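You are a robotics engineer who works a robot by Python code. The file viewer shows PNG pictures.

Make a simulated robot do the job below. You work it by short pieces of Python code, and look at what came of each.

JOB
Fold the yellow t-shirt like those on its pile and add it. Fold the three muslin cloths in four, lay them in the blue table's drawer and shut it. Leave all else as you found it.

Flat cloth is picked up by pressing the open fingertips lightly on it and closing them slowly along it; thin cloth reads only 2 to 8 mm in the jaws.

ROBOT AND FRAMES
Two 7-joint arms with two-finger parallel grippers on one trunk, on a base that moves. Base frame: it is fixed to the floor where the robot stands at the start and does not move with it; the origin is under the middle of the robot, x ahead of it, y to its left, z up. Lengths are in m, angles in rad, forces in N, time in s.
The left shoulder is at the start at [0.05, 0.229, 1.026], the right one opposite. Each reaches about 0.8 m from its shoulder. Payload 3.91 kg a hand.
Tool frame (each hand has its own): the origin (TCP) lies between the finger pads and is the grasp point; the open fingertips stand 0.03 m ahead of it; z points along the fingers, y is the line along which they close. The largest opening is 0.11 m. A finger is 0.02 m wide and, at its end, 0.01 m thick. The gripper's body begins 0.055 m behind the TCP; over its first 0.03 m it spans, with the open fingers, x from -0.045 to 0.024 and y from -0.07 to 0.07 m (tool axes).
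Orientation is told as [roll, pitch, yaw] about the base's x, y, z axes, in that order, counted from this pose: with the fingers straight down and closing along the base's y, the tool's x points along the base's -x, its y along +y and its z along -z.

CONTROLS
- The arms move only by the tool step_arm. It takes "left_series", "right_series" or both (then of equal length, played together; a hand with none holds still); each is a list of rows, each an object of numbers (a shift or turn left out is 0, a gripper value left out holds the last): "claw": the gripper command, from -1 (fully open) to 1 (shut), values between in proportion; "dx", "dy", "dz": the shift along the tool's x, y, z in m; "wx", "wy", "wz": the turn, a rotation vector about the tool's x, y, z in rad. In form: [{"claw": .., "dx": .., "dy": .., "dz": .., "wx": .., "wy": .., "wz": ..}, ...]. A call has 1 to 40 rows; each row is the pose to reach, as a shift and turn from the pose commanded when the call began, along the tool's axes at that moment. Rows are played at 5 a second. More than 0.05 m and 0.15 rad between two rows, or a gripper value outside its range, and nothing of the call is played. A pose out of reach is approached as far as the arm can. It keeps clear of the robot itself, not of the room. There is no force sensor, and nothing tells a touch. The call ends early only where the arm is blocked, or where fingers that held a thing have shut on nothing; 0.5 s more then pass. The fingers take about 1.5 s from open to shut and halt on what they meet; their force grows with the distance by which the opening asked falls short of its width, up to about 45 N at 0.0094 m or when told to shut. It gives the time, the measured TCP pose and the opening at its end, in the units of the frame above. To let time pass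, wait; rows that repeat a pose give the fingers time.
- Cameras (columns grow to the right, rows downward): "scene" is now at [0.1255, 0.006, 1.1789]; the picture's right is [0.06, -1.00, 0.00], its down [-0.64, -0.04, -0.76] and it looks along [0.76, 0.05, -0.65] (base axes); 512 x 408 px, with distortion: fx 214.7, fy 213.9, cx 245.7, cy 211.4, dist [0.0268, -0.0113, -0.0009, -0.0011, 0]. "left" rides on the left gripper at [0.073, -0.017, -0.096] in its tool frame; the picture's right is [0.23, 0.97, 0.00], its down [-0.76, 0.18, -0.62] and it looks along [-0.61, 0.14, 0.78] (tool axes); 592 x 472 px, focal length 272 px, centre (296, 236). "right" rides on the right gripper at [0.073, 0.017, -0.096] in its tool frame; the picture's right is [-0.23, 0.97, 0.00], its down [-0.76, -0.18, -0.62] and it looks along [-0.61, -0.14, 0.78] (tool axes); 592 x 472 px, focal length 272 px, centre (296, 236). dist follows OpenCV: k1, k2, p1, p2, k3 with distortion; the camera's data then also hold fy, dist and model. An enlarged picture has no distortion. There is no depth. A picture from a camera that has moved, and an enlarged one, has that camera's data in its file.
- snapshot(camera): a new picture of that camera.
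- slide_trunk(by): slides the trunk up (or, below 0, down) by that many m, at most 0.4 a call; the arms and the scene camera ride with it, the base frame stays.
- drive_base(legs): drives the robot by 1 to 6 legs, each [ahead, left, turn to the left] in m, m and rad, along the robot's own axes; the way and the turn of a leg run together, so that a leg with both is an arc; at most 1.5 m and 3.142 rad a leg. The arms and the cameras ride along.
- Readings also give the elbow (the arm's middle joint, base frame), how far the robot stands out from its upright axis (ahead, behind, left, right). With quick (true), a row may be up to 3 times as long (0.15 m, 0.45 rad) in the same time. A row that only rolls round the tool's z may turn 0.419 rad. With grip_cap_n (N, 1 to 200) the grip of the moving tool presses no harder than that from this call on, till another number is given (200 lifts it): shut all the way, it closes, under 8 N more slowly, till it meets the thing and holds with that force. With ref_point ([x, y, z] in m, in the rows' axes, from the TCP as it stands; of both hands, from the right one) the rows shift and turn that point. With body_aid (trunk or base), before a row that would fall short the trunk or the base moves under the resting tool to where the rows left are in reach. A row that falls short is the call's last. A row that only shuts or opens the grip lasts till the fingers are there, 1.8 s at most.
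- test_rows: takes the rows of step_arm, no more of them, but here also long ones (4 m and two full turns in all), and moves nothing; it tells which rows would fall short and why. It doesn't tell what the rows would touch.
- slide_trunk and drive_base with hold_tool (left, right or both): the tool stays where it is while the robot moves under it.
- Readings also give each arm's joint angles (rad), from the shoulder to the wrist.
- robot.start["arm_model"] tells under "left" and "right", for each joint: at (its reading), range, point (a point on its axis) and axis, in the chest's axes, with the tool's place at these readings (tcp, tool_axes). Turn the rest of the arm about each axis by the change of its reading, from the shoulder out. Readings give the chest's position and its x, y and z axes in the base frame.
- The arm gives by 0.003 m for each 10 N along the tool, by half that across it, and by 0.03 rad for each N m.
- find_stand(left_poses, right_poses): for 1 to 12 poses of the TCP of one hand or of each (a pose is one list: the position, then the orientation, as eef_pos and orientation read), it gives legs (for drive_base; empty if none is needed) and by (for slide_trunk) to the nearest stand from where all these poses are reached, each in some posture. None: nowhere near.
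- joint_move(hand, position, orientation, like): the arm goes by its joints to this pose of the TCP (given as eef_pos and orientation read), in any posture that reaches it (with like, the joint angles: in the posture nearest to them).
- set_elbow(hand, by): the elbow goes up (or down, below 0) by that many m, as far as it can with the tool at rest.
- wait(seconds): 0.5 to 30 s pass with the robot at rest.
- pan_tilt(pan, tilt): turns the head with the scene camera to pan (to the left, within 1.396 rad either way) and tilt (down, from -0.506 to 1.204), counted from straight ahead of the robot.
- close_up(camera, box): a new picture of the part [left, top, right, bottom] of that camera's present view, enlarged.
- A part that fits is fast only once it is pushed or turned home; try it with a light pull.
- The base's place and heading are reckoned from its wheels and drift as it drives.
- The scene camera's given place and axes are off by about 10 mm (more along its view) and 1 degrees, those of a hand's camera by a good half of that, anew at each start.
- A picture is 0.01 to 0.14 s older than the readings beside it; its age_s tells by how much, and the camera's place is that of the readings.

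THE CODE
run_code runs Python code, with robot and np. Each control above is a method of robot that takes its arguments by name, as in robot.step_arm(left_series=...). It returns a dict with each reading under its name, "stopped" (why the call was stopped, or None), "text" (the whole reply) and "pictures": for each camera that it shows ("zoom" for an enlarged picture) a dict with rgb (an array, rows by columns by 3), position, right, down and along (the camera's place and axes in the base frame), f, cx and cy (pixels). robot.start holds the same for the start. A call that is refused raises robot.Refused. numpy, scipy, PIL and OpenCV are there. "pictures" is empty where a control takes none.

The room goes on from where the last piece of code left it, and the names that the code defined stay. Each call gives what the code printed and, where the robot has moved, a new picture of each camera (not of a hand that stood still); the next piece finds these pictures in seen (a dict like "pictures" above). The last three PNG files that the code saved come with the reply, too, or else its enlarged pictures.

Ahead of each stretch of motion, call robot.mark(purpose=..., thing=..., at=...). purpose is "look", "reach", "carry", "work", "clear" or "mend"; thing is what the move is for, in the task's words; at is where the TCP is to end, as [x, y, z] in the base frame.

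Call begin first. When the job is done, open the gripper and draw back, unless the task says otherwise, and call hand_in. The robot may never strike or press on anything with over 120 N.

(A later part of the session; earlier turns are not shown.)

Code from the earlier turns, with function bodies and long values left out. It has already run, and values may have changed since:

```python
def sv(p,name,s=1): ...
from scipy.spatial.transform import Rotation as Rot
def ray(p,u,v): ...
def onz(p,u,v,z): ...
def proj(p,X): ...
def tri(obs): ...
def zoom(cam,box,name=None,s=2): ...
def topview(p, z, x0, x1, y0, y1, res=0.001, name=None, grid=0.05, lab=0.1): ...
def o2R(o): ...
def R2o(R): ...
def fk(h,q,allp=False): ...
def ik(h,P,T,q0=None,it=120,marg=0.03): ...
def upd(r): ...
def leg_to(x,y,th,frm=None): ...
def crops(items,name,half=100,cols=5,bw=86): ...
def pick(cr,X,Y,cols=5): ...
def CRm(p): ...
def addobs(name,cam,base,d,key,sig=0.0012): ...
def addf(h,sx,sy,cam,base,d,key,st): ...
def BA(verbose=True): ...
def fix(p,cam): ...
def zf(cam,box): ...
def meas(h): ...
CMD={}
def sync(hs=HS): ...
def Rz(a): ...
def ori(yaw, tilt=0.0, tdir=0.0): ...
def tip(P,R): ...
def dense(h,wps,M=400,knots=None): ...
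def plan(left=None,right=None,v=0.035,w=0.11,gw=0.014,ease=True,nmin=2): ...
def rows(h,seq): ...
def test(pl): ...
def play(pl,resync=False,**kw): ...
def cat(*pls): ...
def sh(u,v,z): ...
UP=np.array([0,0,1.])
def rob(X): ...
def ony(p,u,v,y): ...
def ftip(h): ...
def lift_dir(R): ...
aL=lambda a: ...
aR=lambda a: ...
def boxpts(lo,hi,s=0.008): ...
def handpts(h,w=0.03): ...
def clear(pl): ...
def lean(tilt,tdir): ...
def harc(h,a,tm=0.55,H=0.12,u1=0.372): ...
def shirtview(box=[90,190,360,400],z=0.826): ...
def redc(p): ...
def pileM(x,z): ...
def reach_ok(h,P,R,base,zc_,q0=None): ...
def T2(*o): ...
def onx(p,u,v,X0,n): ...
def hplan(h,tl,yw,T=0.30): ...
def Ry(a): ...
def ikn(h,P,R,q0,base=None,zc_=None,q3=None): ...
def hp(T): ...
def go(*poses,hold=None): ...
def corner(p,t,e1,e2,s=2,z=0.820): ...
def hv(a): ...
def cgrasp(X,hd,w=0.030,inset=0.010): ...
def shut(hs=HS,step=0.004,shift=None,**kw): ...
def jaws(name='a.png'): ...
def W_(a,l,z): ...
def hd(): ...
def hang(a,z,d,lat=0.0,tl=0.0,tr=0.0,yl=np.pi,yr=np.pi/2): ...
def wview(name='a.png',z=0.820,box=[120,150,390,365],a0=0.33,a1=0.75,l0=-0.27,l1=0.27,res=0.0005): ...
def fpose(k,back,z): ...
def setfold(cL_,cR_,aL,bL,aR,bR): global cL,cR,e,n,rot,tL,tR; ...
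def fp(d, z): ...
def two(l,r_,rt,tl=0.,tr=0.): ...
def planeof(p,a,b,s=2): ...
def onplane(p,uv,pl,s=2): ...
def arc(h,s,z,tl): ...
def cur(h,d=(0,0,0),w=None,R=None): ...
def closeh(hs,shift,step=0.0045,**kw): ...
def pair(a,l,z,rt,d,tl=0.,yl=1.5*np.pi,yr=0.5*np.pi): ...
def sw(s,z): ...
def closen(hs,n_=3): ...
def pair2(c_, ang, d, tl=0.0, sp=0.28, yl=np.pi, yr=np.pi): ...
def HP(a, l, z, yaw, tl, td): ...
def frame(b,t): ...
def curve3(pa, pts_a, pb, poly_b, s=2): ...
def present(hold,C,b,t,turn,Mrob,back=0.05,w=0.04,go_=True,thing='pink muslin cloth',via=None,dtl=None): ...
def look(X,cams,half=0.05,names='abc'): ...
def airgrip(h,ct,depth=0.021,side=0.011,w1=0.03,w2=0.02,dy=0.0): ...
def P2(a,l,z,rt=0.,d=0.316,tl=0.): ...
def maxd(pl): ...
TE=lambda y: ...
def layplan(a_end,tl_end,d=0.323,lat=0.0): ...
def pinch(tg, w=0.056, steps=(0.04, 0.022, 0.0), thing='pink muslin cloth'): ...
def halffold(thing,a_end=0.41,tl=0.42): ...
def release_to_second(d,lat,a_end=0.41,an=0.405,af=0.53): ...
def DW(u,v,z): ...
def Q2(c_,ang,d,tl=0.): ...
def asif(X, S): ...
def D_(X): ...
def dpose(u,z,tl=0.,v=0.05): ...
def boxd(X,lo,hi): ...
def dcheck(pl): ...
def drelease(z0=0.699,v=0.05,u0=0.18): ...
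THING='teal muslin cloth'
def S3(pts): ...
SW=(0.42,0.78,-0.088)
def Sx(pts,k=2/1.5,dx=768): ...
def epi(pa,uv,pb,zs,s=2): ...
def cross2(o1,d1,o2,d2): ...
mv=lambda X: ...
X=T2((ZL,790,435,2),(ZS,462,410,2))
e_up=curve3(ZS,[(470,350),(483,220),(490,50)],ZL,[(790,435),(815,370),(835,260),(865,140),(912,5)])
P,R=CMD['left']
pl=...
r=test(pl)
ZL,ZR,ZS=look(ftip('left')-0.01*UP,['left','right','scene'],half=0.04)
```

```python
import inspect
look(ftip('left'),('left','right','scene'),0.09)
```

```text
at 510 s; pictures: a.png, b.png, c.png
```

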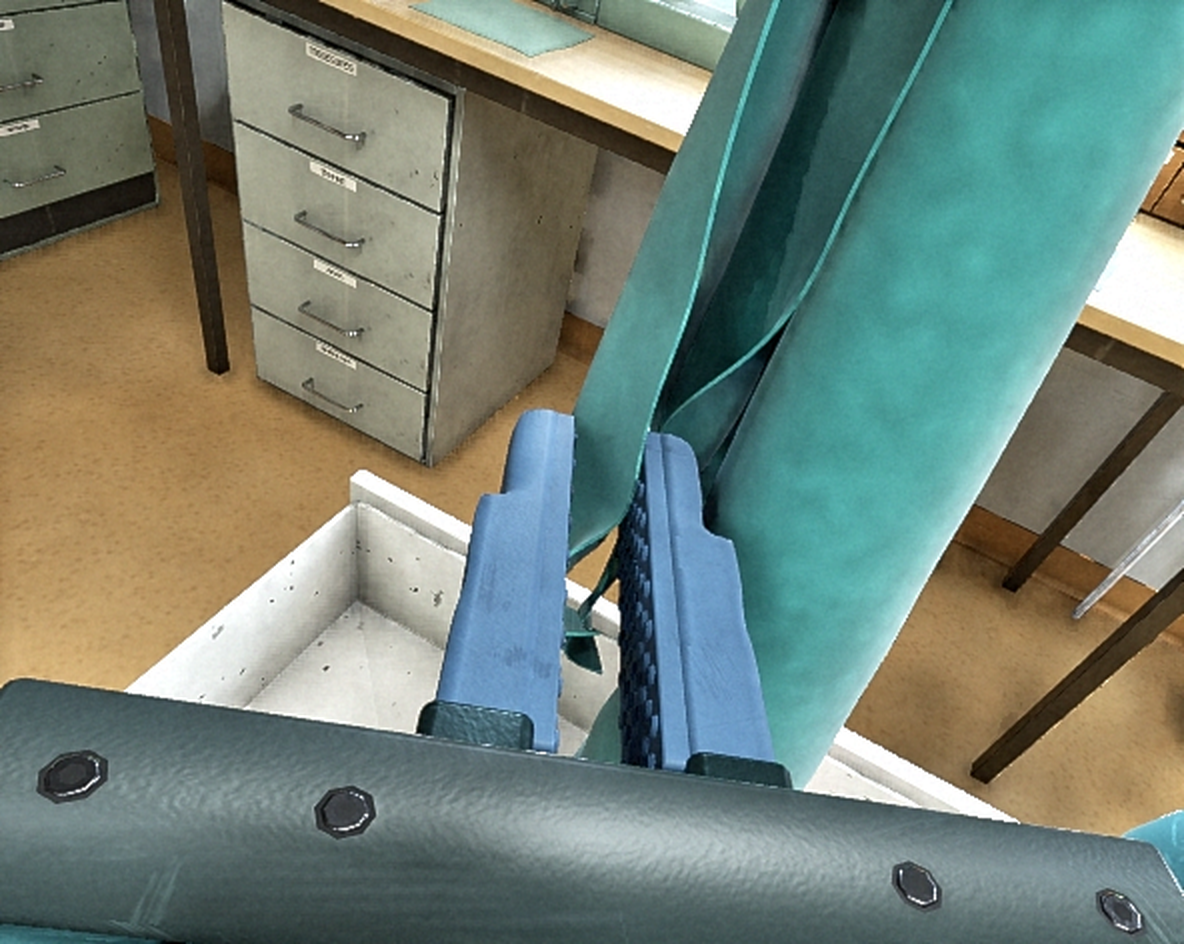

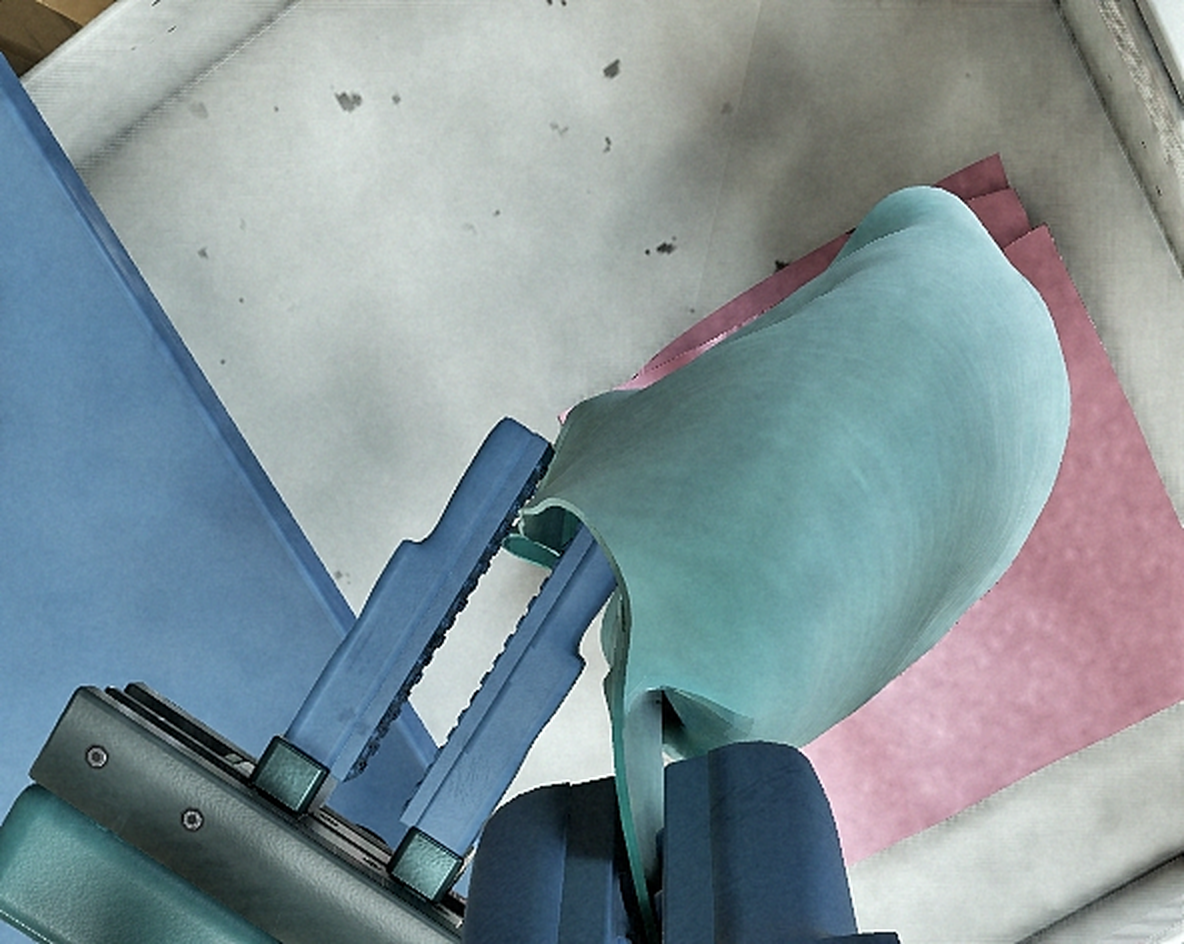

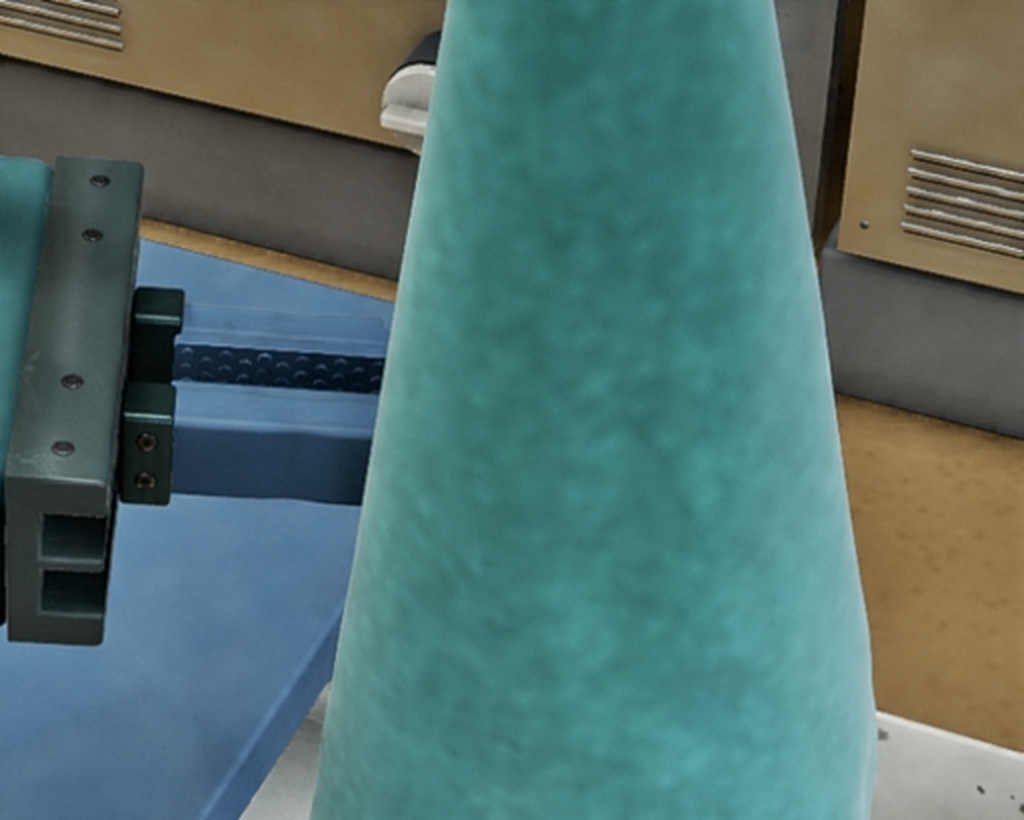

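```python
P,R=CMD['left']
P1=P+R@np.array([-0.004,-0.002,0.0]); Pn=P+R@np.array([-0.022,-0.008,0.0])
pl=plan(left=[(P1,R,0.008),(Pn,R,0.008)],v=0.008,gw=0.005); r=test(pl); clear(pl)
robot.mark(purpose='reach',thing=THING,at=list(Pn)); play(pl)
```

```text
5 rows: every row is in reach
hand-hand min 0.171 (end 0.192), lowest body z 0.976
left pos [0.6106 0.2207 1.0152] err [-0.0007  0.0003  0.0014] rot [-0.0032  0.0018 -0.002 ] w 0.008 q [1.047, 0.49, -1.302, 1.14, -0.433, 0.937, -1.714] elb [0.86, 0.566, 1.0999]
t 511.9 chest [0.4265, 0.7343, 1.2373]
at 512 s; pictures: scene, left
```

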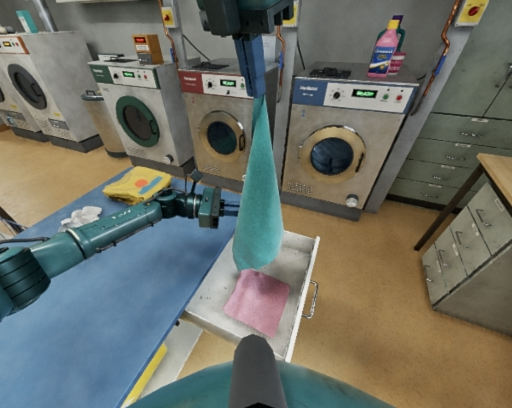

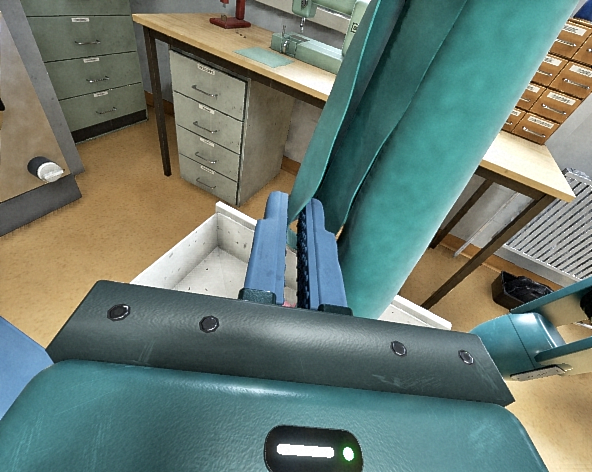

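```python
Zs=look(ftip('left')-0.01*CMD['left'][1][:,2]-0.01*UP,('left','right','scene'),0.05)
```

```text
at 513 s; pictures: a.png, b.png, c.png
```

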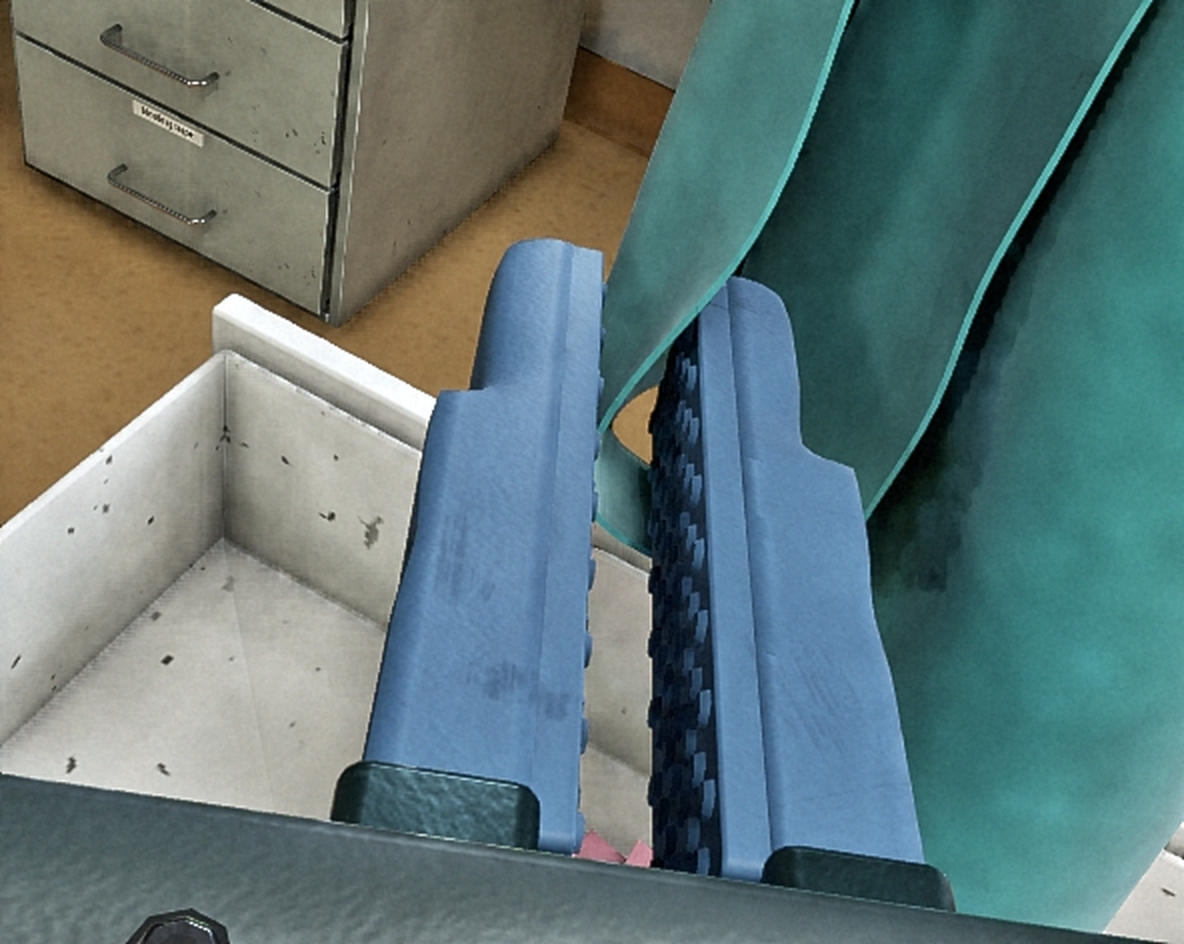

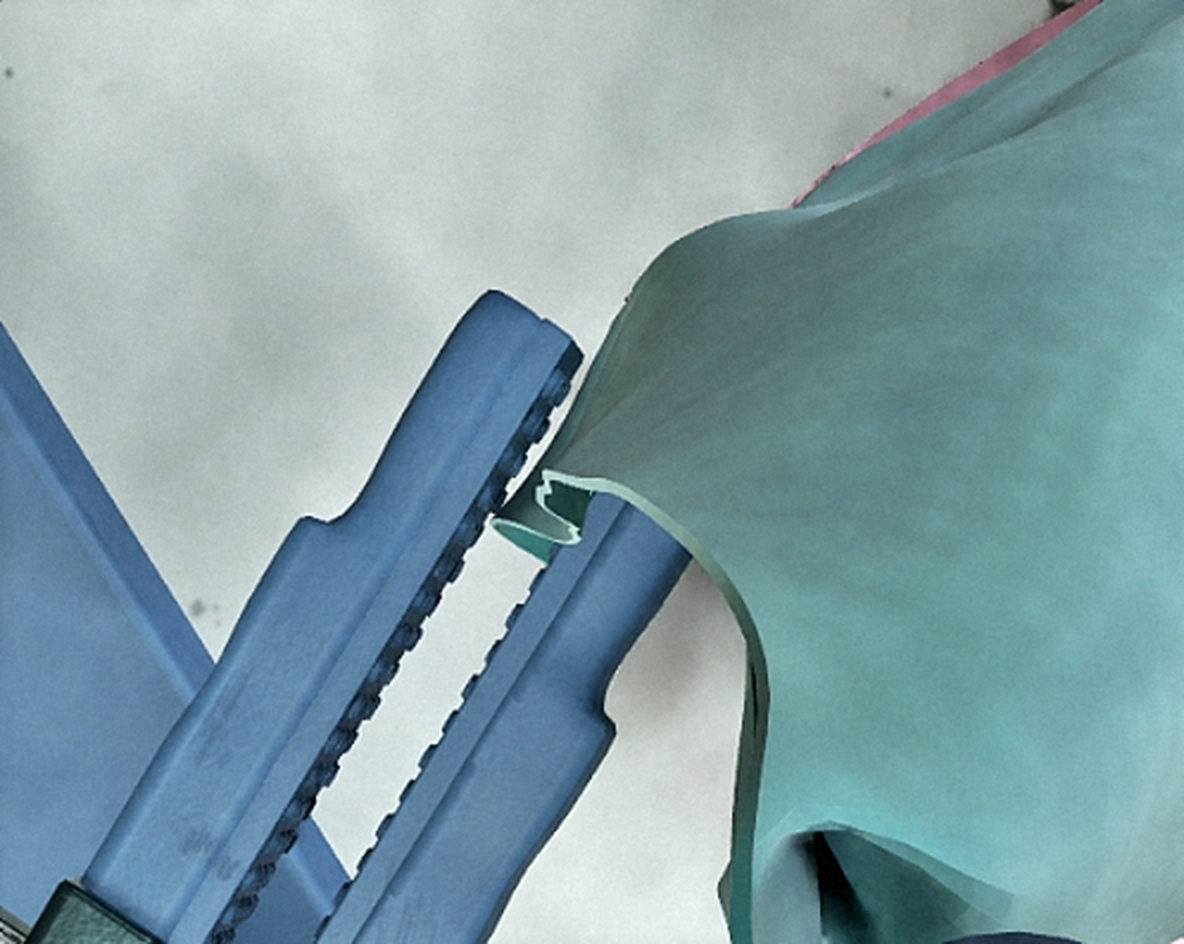

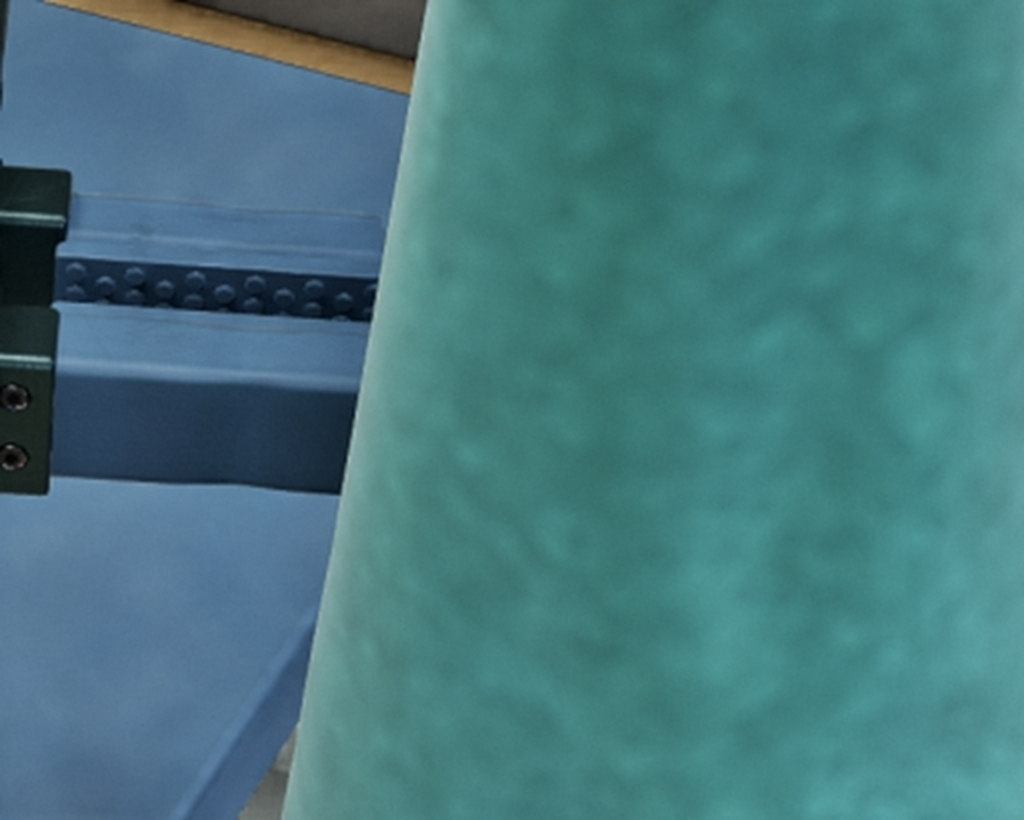

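```python
Pm,Rm=meas('left')
for a,b in [((598,455),(493,522)),((760,235),(578,540)),((650,552),(545,560))]:
    X=T2((Zs[0],*a,2),(Zs[1],*b,2)); print('tool',Rm.T@(X-Pm),'dist to B',np.linalg.norm(X-ftip('right')))
for x in (0.01,0,-0.01,-0.02):
    print(x,[ (proj(Zs[0],Pm+Rm@np.array([x,-0.004,z]))[0]*2).round() for z in (0.0,0.01,0.02,0.03)])
    print(x,[ (proj(Zs[1],Pm+Rm@np.array([x,-0.004,z]))[0]*2).round() for z in (0.0,0.01,0.02,0.03)])
```

```text
[0.6024 0.2135 1.014 ] [0.002 0.002]
tool [-0.0001 -0.0043  0.0101] dist to B 0.28488550791410594
[0.5935 0.2209 1.038 ] [0.0013 0.0013]
tool [0.0245 0.0055 0.0135] dist to B 0.25916336501529247
[0.6019 0.2202 1.004 ] [0.003 0.003]
tool [-0.0101  0.0022  0.0096] dist to B 0.2936383969958385
0.01 [array([602., 429.]), array([605., 363.]), array([608., 305.]), array([610., 252.])]
0.01 [array([446., 619.]), array([500., 533.]), array([554., 446.]), array([609., 358.])]
0 [array([578., 515.]), array([582., 448.]), array([586., 387.]), array([589., 332.])]
0 [array([456., 623.]), array([508., 539.]), array([561., 454.]), array([615., 369.])]
-0.01 [array([557., 594.]), array([562., 525.]), array([566., 463.]), array([571., 407.])]
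-0.01 [array([465., 627.]), array([516., 545.]), array([568., 462.]), array([621., 379.])]
-0.02 [array([537., 666.]), array([543., 596.]), array([548., 533.]), array([553., 475.])]
-0.02 [array([474., 631.]), array([524., 551.]), array([575., 470.]), array([626., 388.])]
at 513 s; pictures: none, as the robot has not moved
```

```python
P,R=CMD['left']
Pn=P+R@np.array([-0.006,0,0.002])
robot.mark(purpose='reach',thing=THING,at=list(Pn))
play({'left':[(P+R@np.array([-0.003,0,0.001]),R,0.008),(Pn,R,0.008),(Pn,R,0.0)]})
Zs=look(ftip('left')-0.01*CMD['left'][1][:,2]-0.01*UP,('left','right'),0.05)
```

```text
left pos [0.6098 0.2204 1.0087] err [-0.0003  0.0004  0.0011] rot [-0.0039  0.0015 -0.001 ] w 0.0018 q [1.037, 0.48, -1.3, 1.122, -0.435, 0.944, -1.73] elb [0.8571, 0.5651, 1.0969]
t 514.0 chest [0.4265, 0.7343, 1.2373]
at 514 s; pictures: scene, left, a.png, b.png
```

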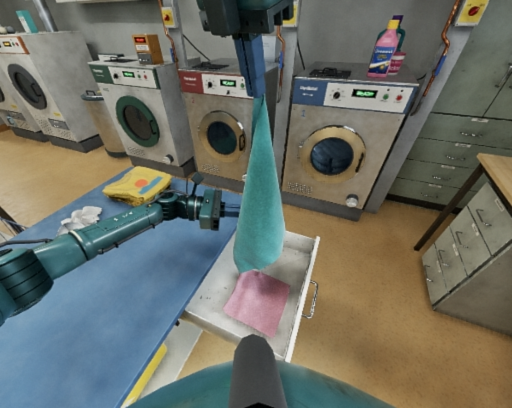

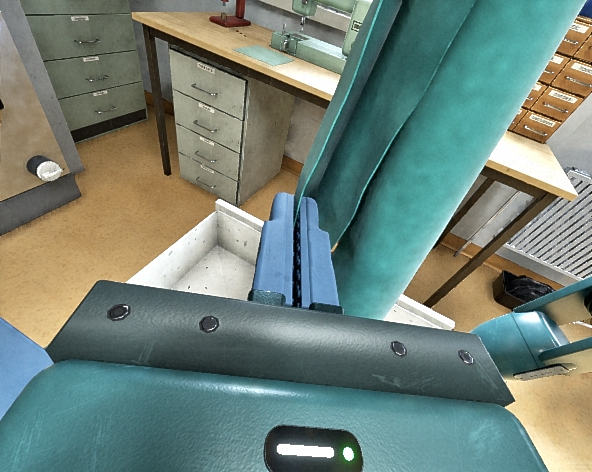

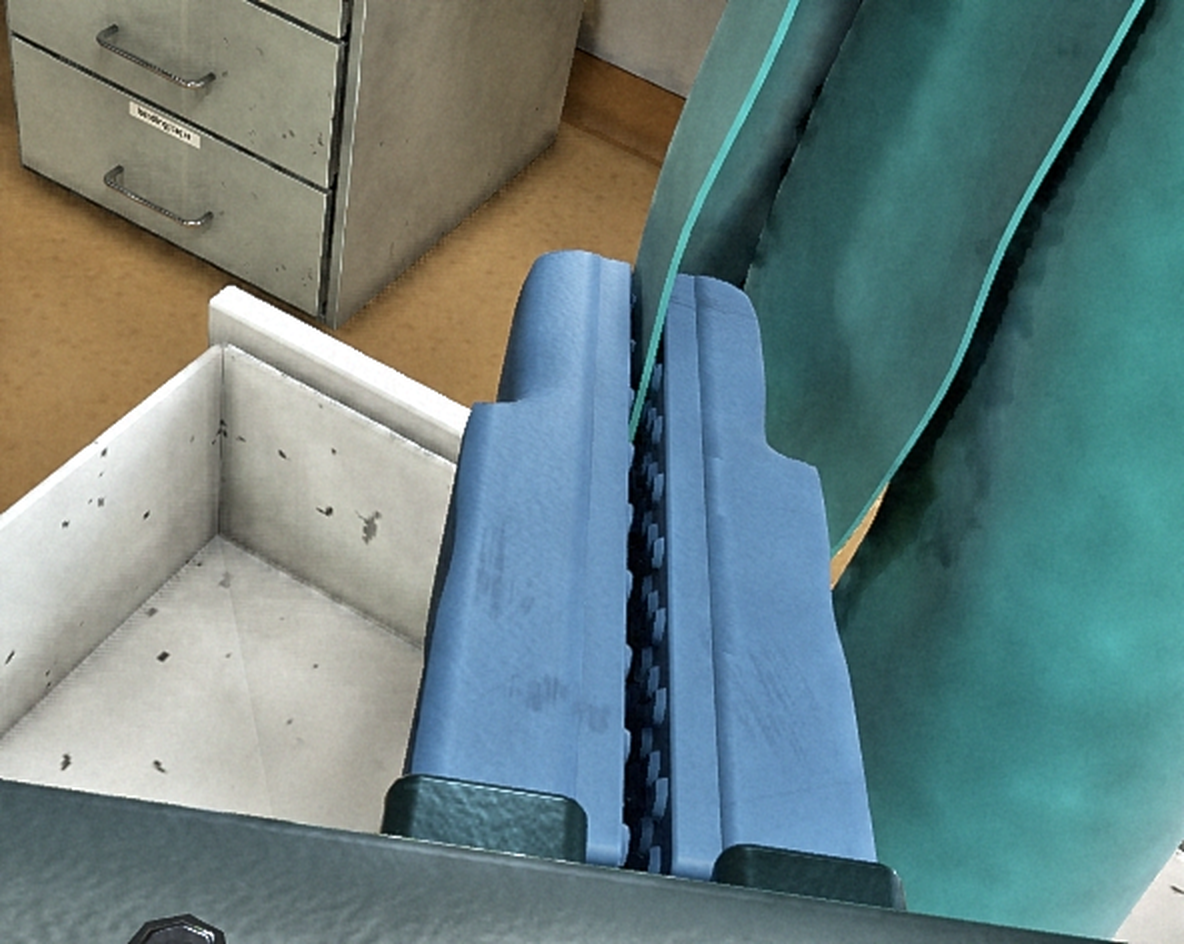

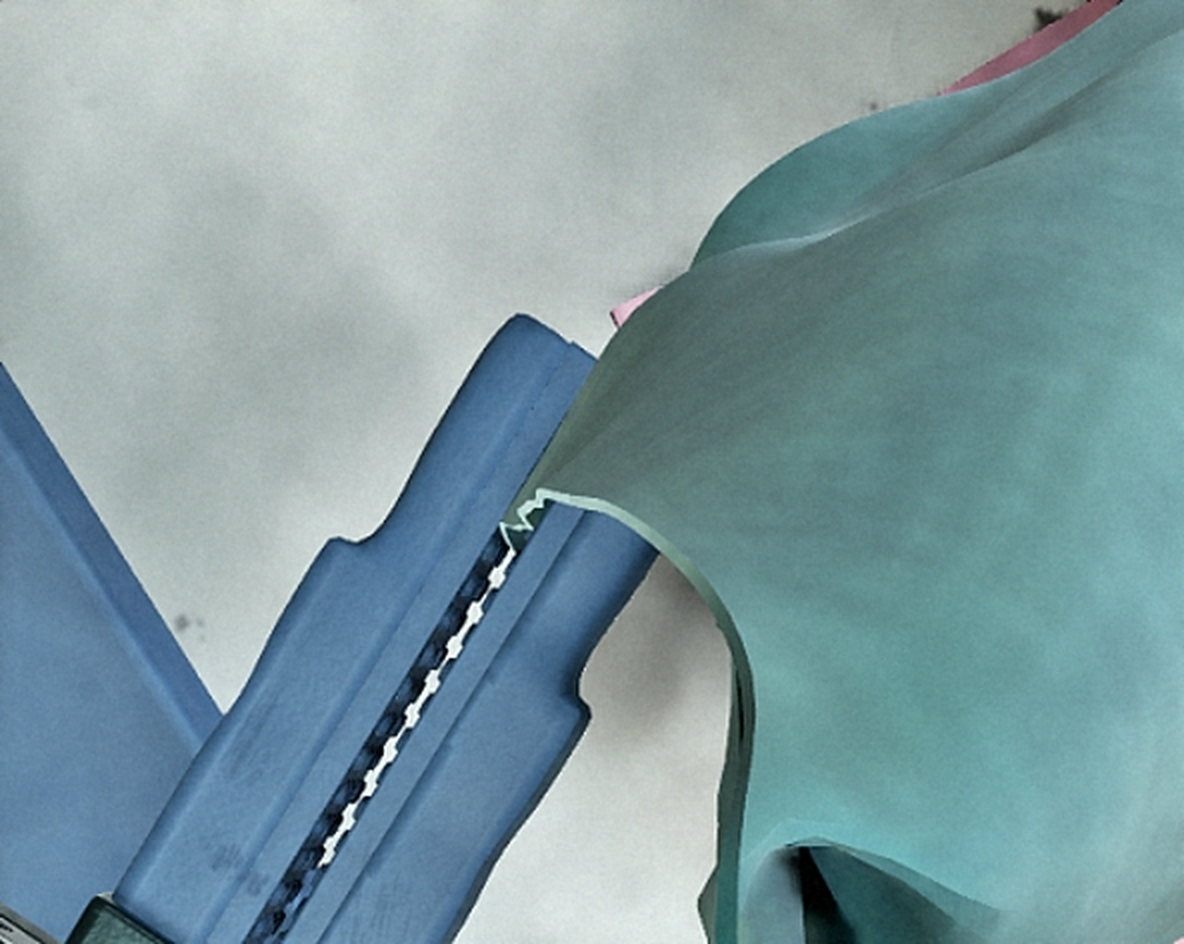

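```python
from scipy.spatial.transform import Slerp
def slerp(Ra,Rb,a): return Ra@Rot.from_rotvec(a*Rot.from_matrix(Ra.T@Rb).as_rotvec()).as_matrix()
fl,fr=rob(ftip('left')),rob(ftip('right')); print(fl,fr,np.linalg.norm(fl-fr))
(Pl,Rl),(Pr,Rr)=P2(0.42,0,1.19,0,0.302)
RL0,RR0=CMD['left'][1],CMD['right'][1]
Lw=[];Rw=[]
for th,c,al,ar,da in [(62,(0.50,0.0,1.175),0.25,0.33,0.035),(32,(0.46,0,1.195),0.6,0.7,0.015)]:
    u_=np.array([da/0.147,np.cos(np.radians(th)),-np.sin(np.radians(th))]); u_/=np.linalg.norm(u_)
    a=np.array(c)+0.146*u_; b=np.array(c)-0.146*u_
    Ra=slerp(RL0,Rl,al); Rb=slerp(RR0,Rr,ar)
    Lw.append((tip(W_(*a),Ra),Ra,0.0)); Rw.append((tip(W_(*b),Rb),Rb,0.0))
Lw.append((Pl,Rl,0.0)); Rw.append((Pr,Rr,0.0))
pl=plan(left=Lw,right=Rw,v=0.025,w=0.11); r=test(pl); c_=clear(pl); print(maxd(pl))
print([round(np.linalg.norm((a[0]+0.02*a[1][:,2])-(b[0]+0.02*b[1][:,2])),3) for a,b in zip(pl['left'],pl['right'])])
if 'every row' in r['text'] and c_>0.03:
    robot.mark(purpose='work',thing=THING,at=list(Pl)); play(pl)
```

```text
[ 0.5454 -0.0215  1.004 ] [ 0.495 -0.02   1.293] 0.29333234878804665
23 rows: every row is in reach
hand-hand min 0.098 (end 0.098), lowest body z 0.973
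0.30199999999999994
[np.float64(0.302), np.float64(0.301), np.float64(0.301), np.float64(0.3), np.float64(0.301), np.float64(0.301), np.float64(0.301), np.float64(0.301), np.float64(0.3), np.float64(0.3), np.float64(0.299), np.float64(0.299), np.float64(0.299), np.float64(0.298), np.float64(0.298), np.float64(0.298), np.float64(0.297), np.float64(0.296), np.float64(0.295), np.float64(0.296), np.float64(0.298), np.float64(0.3), np.float64(0.302)]
left pos [0.7054 0.3845 1.2212] err [0.0002 0.0001 0.0012] rot [-0.0009 -0.0035 -0.0038] w 0.0018 q [2.185, 0.672, -1.796, 1.778, -1.077, 1.644, -0.501] elb [0.8951, 0.616, 1.38]
right pos [0.418  0.2881 1.2211] err [-0.001   0.      0.0011] rot [ 0.0019 -0.0089 -0.0022] w 0.0018 q [1.986, 0.681, -1.541, 1.775, -1.187, 1.775, -0.431] elb [0.1278, 0.338, 1.3404]
t 519.5 chest [0.4266, 0.7343, 1.2375]
at 520 s; pictures: scene, right, left
```

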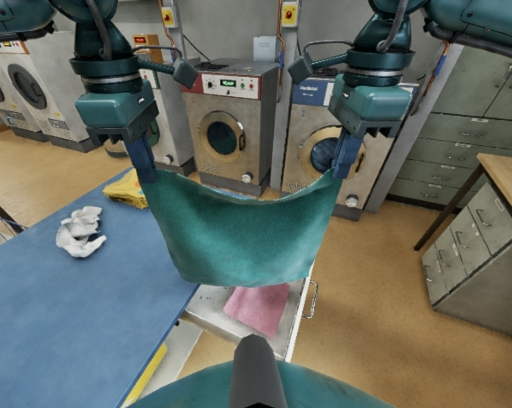

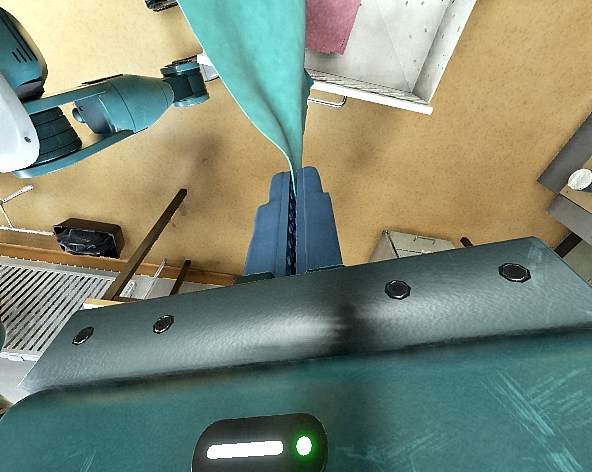

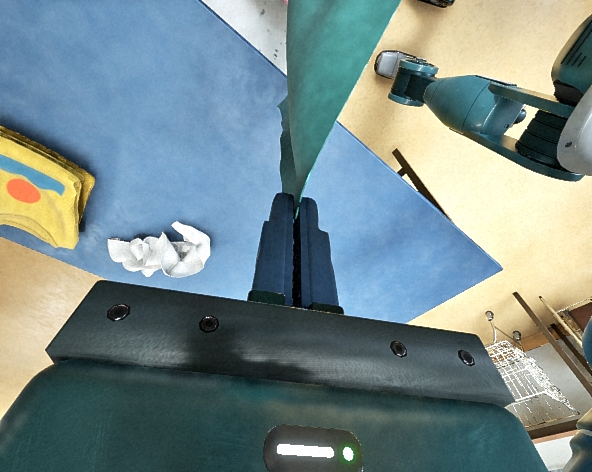

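```python
Za=zf('scene',[130,140,360,310]); sv(Za,'a.png',2)
Zb=zf('left',[220,20,420,220]); Zc=zf('right',[190,0,390,200]); sv(Zb,'b.png',2); sv(Zc,'c.png',2)
```

```text
at 521 s; pictures: a.png, b.png, c.png
```

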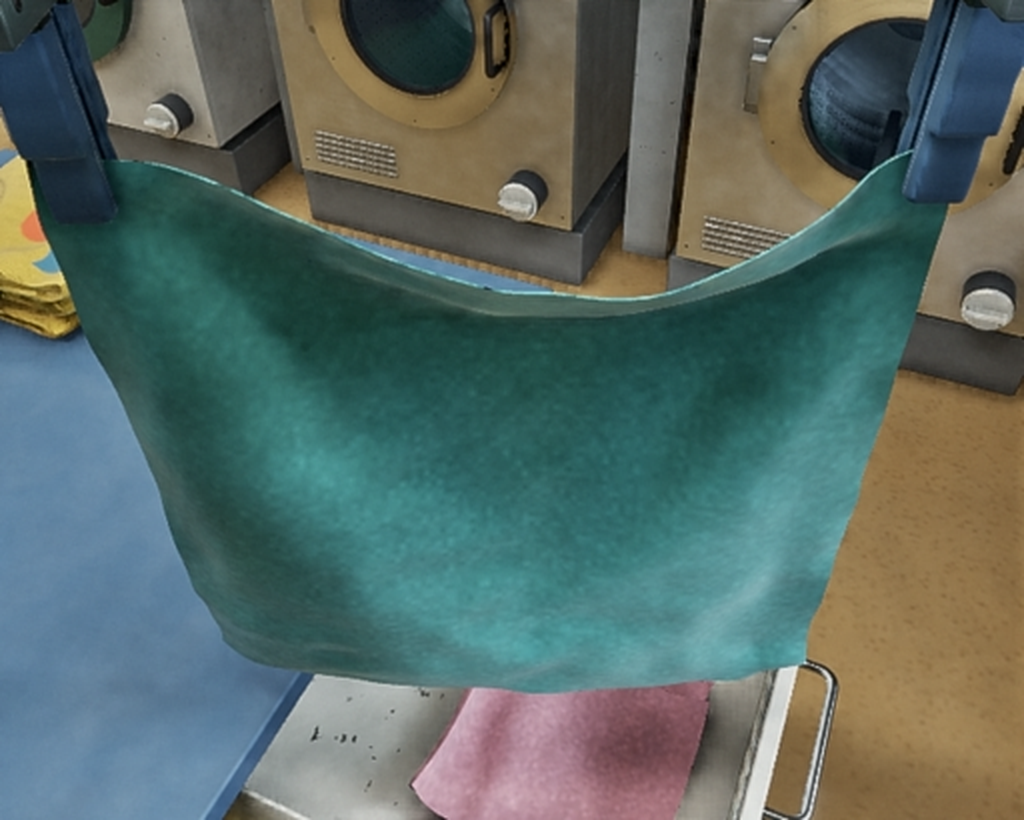

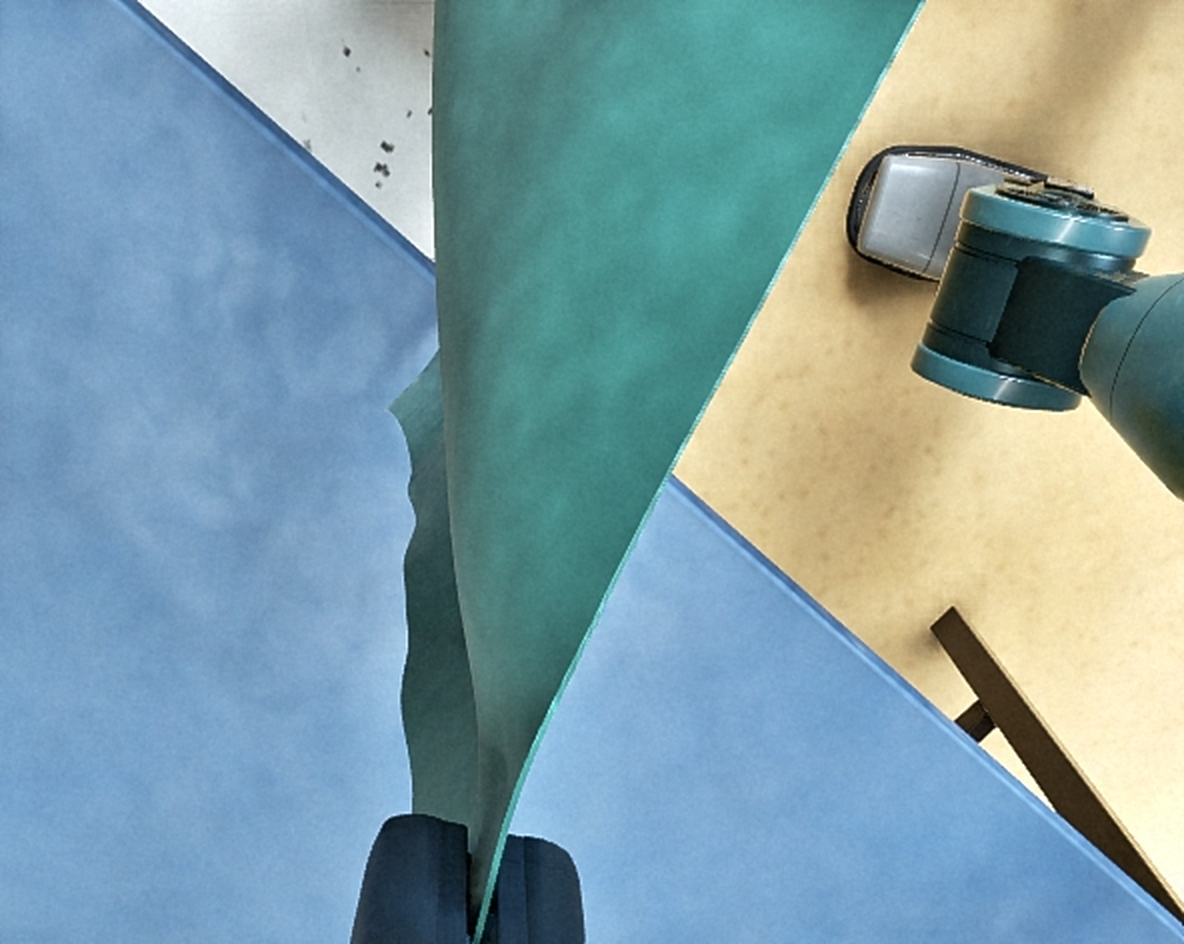

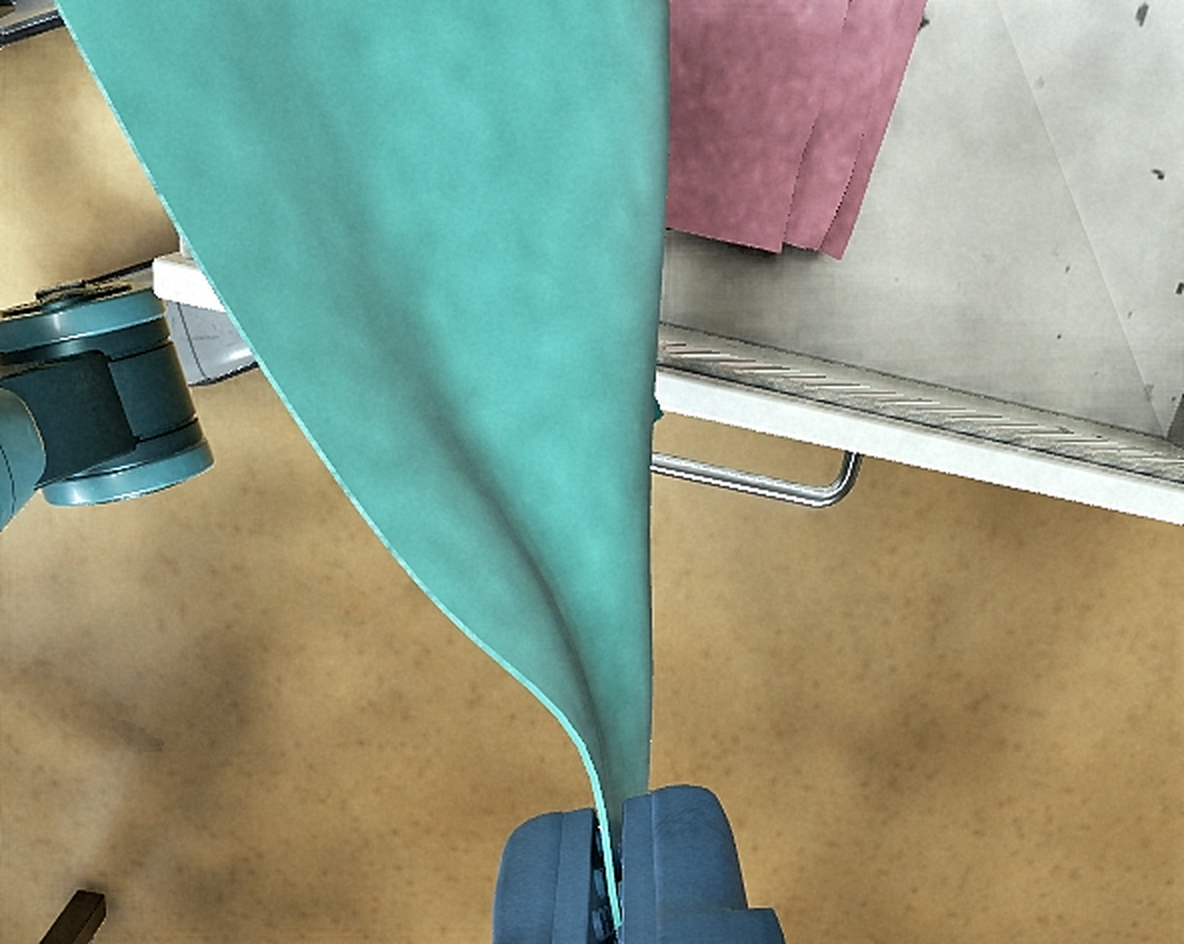

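```python
robot.mark(purpose='carry',thing=THING,at=[0.82,0.90,1.22])
go(SW)
wp,pl=layplan(0.385,0.38,d=0.321); r=test(pl); c_=clear(pl)
if 'every row' in r['text'] and c_>0.03:
    robot.mark(purpose='carry',thing=THING,at=list(wp[-1][0][0])); play(pl)
```

```text
None [0.4186, 0.7788, -0.066] t 525.0
30 rows: every row is in reach
hand-hand min 0.101 (end 0.117), lowest body z 0.887
left pos [0.8013 0.9135 0.8609] err [-0.0009 -0.0008  0.    ] rot [0.     0.     0.0012] w 0.0018 q [1.459, 0.686, -2.217, 2.131, -2.512, 1.096, 0.262] elb [0.7429, 1.1719, 1.1981]
right pos [0.7805 0.5941 0.8614] err [-0.0006  0.0001  0.0005] rot [ 0.      0.     -0.0022] w 0.0018 q [1.318, 0.761, -2.046, 2.131, -2.527, 1.166, 0.131] elb [0.664, 0.3332, 1.17]
t 531.6 chest [0.4177, 0.7804, 1.2378]
at 532 s; pictures: scene, right, left
```

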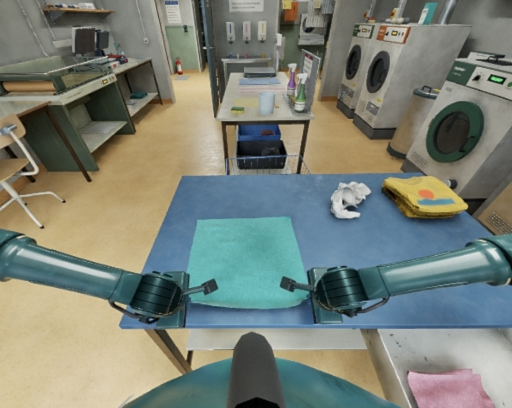

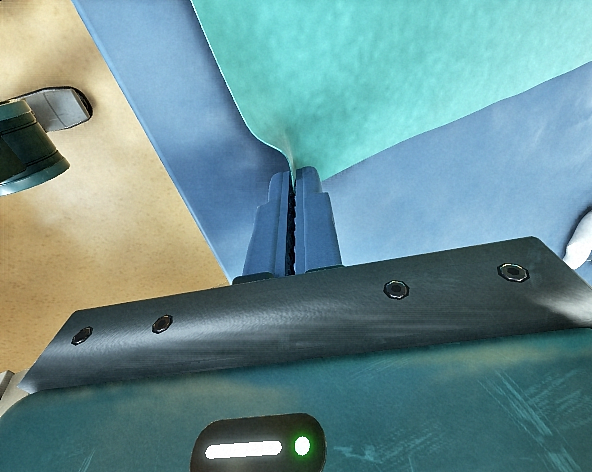

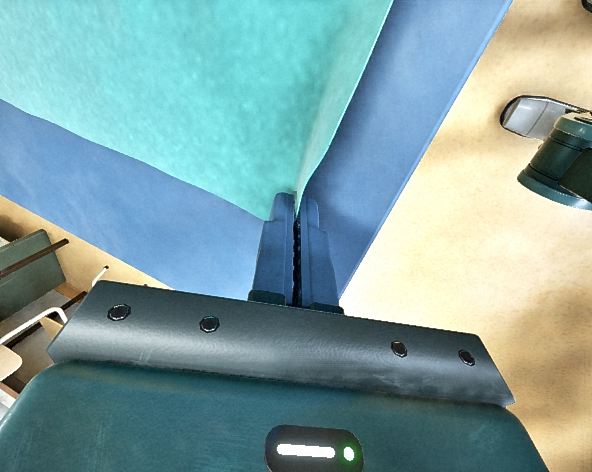

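```python
Z=wview(box=[120,170,380,378],a0=0.33,a1=0.80)
```

```text
at 532 s; pictures: b.png, a.png
```

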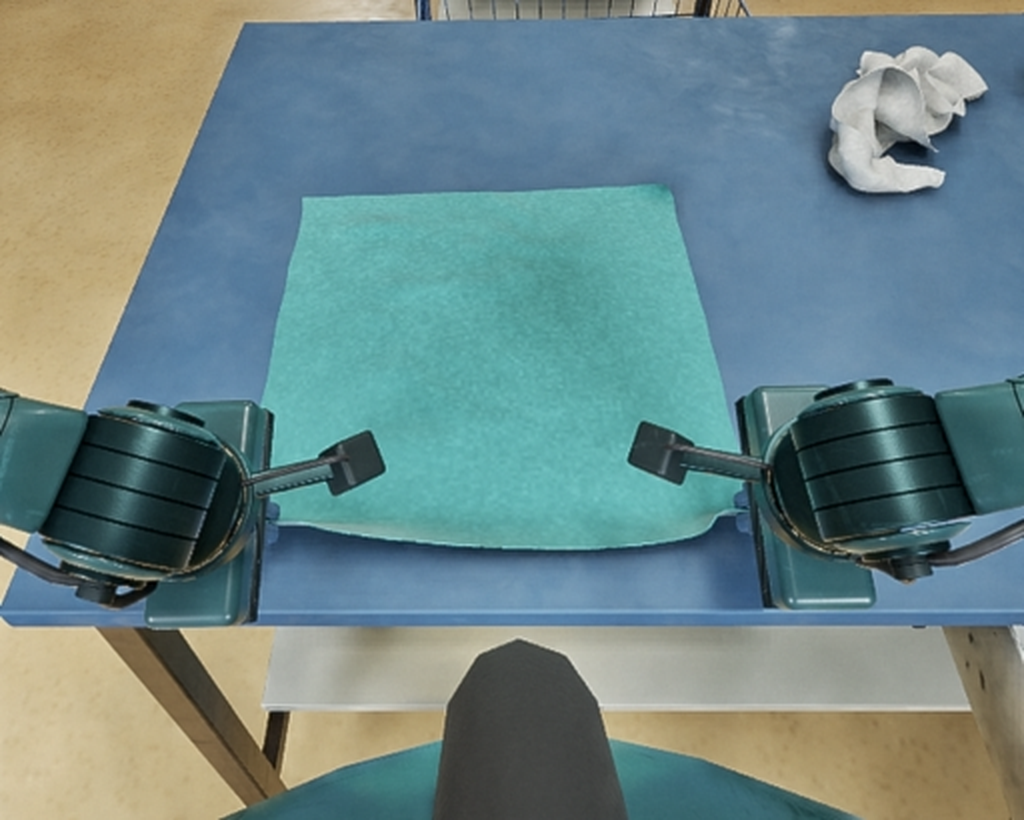

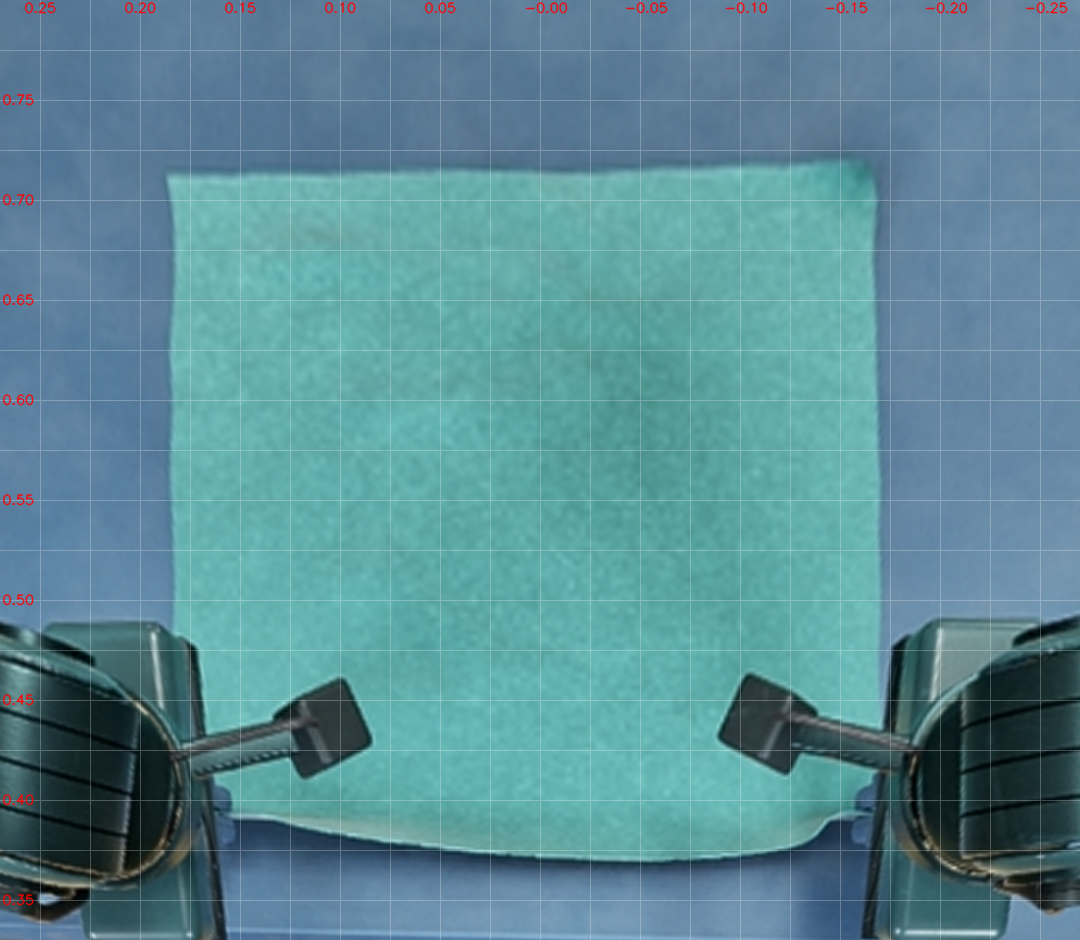

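```python
def release_flat(d=0.321,am=0.54,lat=0.006,dm=0.328):
    A=[(P2(0.372,0,0.831,0,d,0.32),0.028),(P2(0.364,0,0.836,0,d,0.25),0.04),(P2(0.38,0,0.872,0,d,0.15),0.048),(P2((0.39+am)/2,lat/2,0.885,0,(d+dm)/2,0.04),0.056),(P2(am,lat,0.868,0,dm,0),0.056)]
    pl=plan(left=[(*w[0],g) for w,g in A],right=[(*w[1],g) for w,g in A],v=0.028,gw=0.009); r=test(pl); c_=clear(pl)
    if 'every row' in r['text'] and c_>0.03:
        robot.mark(purpose='reach',thing=THING,at=list(A[-1][0][0][0])); play(pl)
Zc=zf('scene',[268,205,308,237]); sv(Zc,'c.png',2)
release_flat()
```

```text
14 rows: every row is in reach
hand-hand min 0.117 (end 0.124), lowest body z 0.887
left pos [0.9684 0.9124 0.8981] err [-0.0001 -0.0004  0.0001] rot [-0.0039  0.0023  0.0012] w 0.0555 q [1.515, 0.454, -2.002, 1.257, -1.468, 1.121, -0.778] elb [0.7759, 1.1048, 1.217]
right pos [0.9465 0.5857 0.8978] err [-0.0004  0.0002 -0.0002] rot [ 0.0002  0.003  -0.0002] w 0.056 q [1.422, 0.454, -1.838, 1.241, -1.59, 1.216, -0.766] elb [0.7261, 0.411, 1.1932]
t 534.9 chest [0.4178, 0.7806, 1.2409]
at 535 s; pictures: scene, right, left, c.png
```

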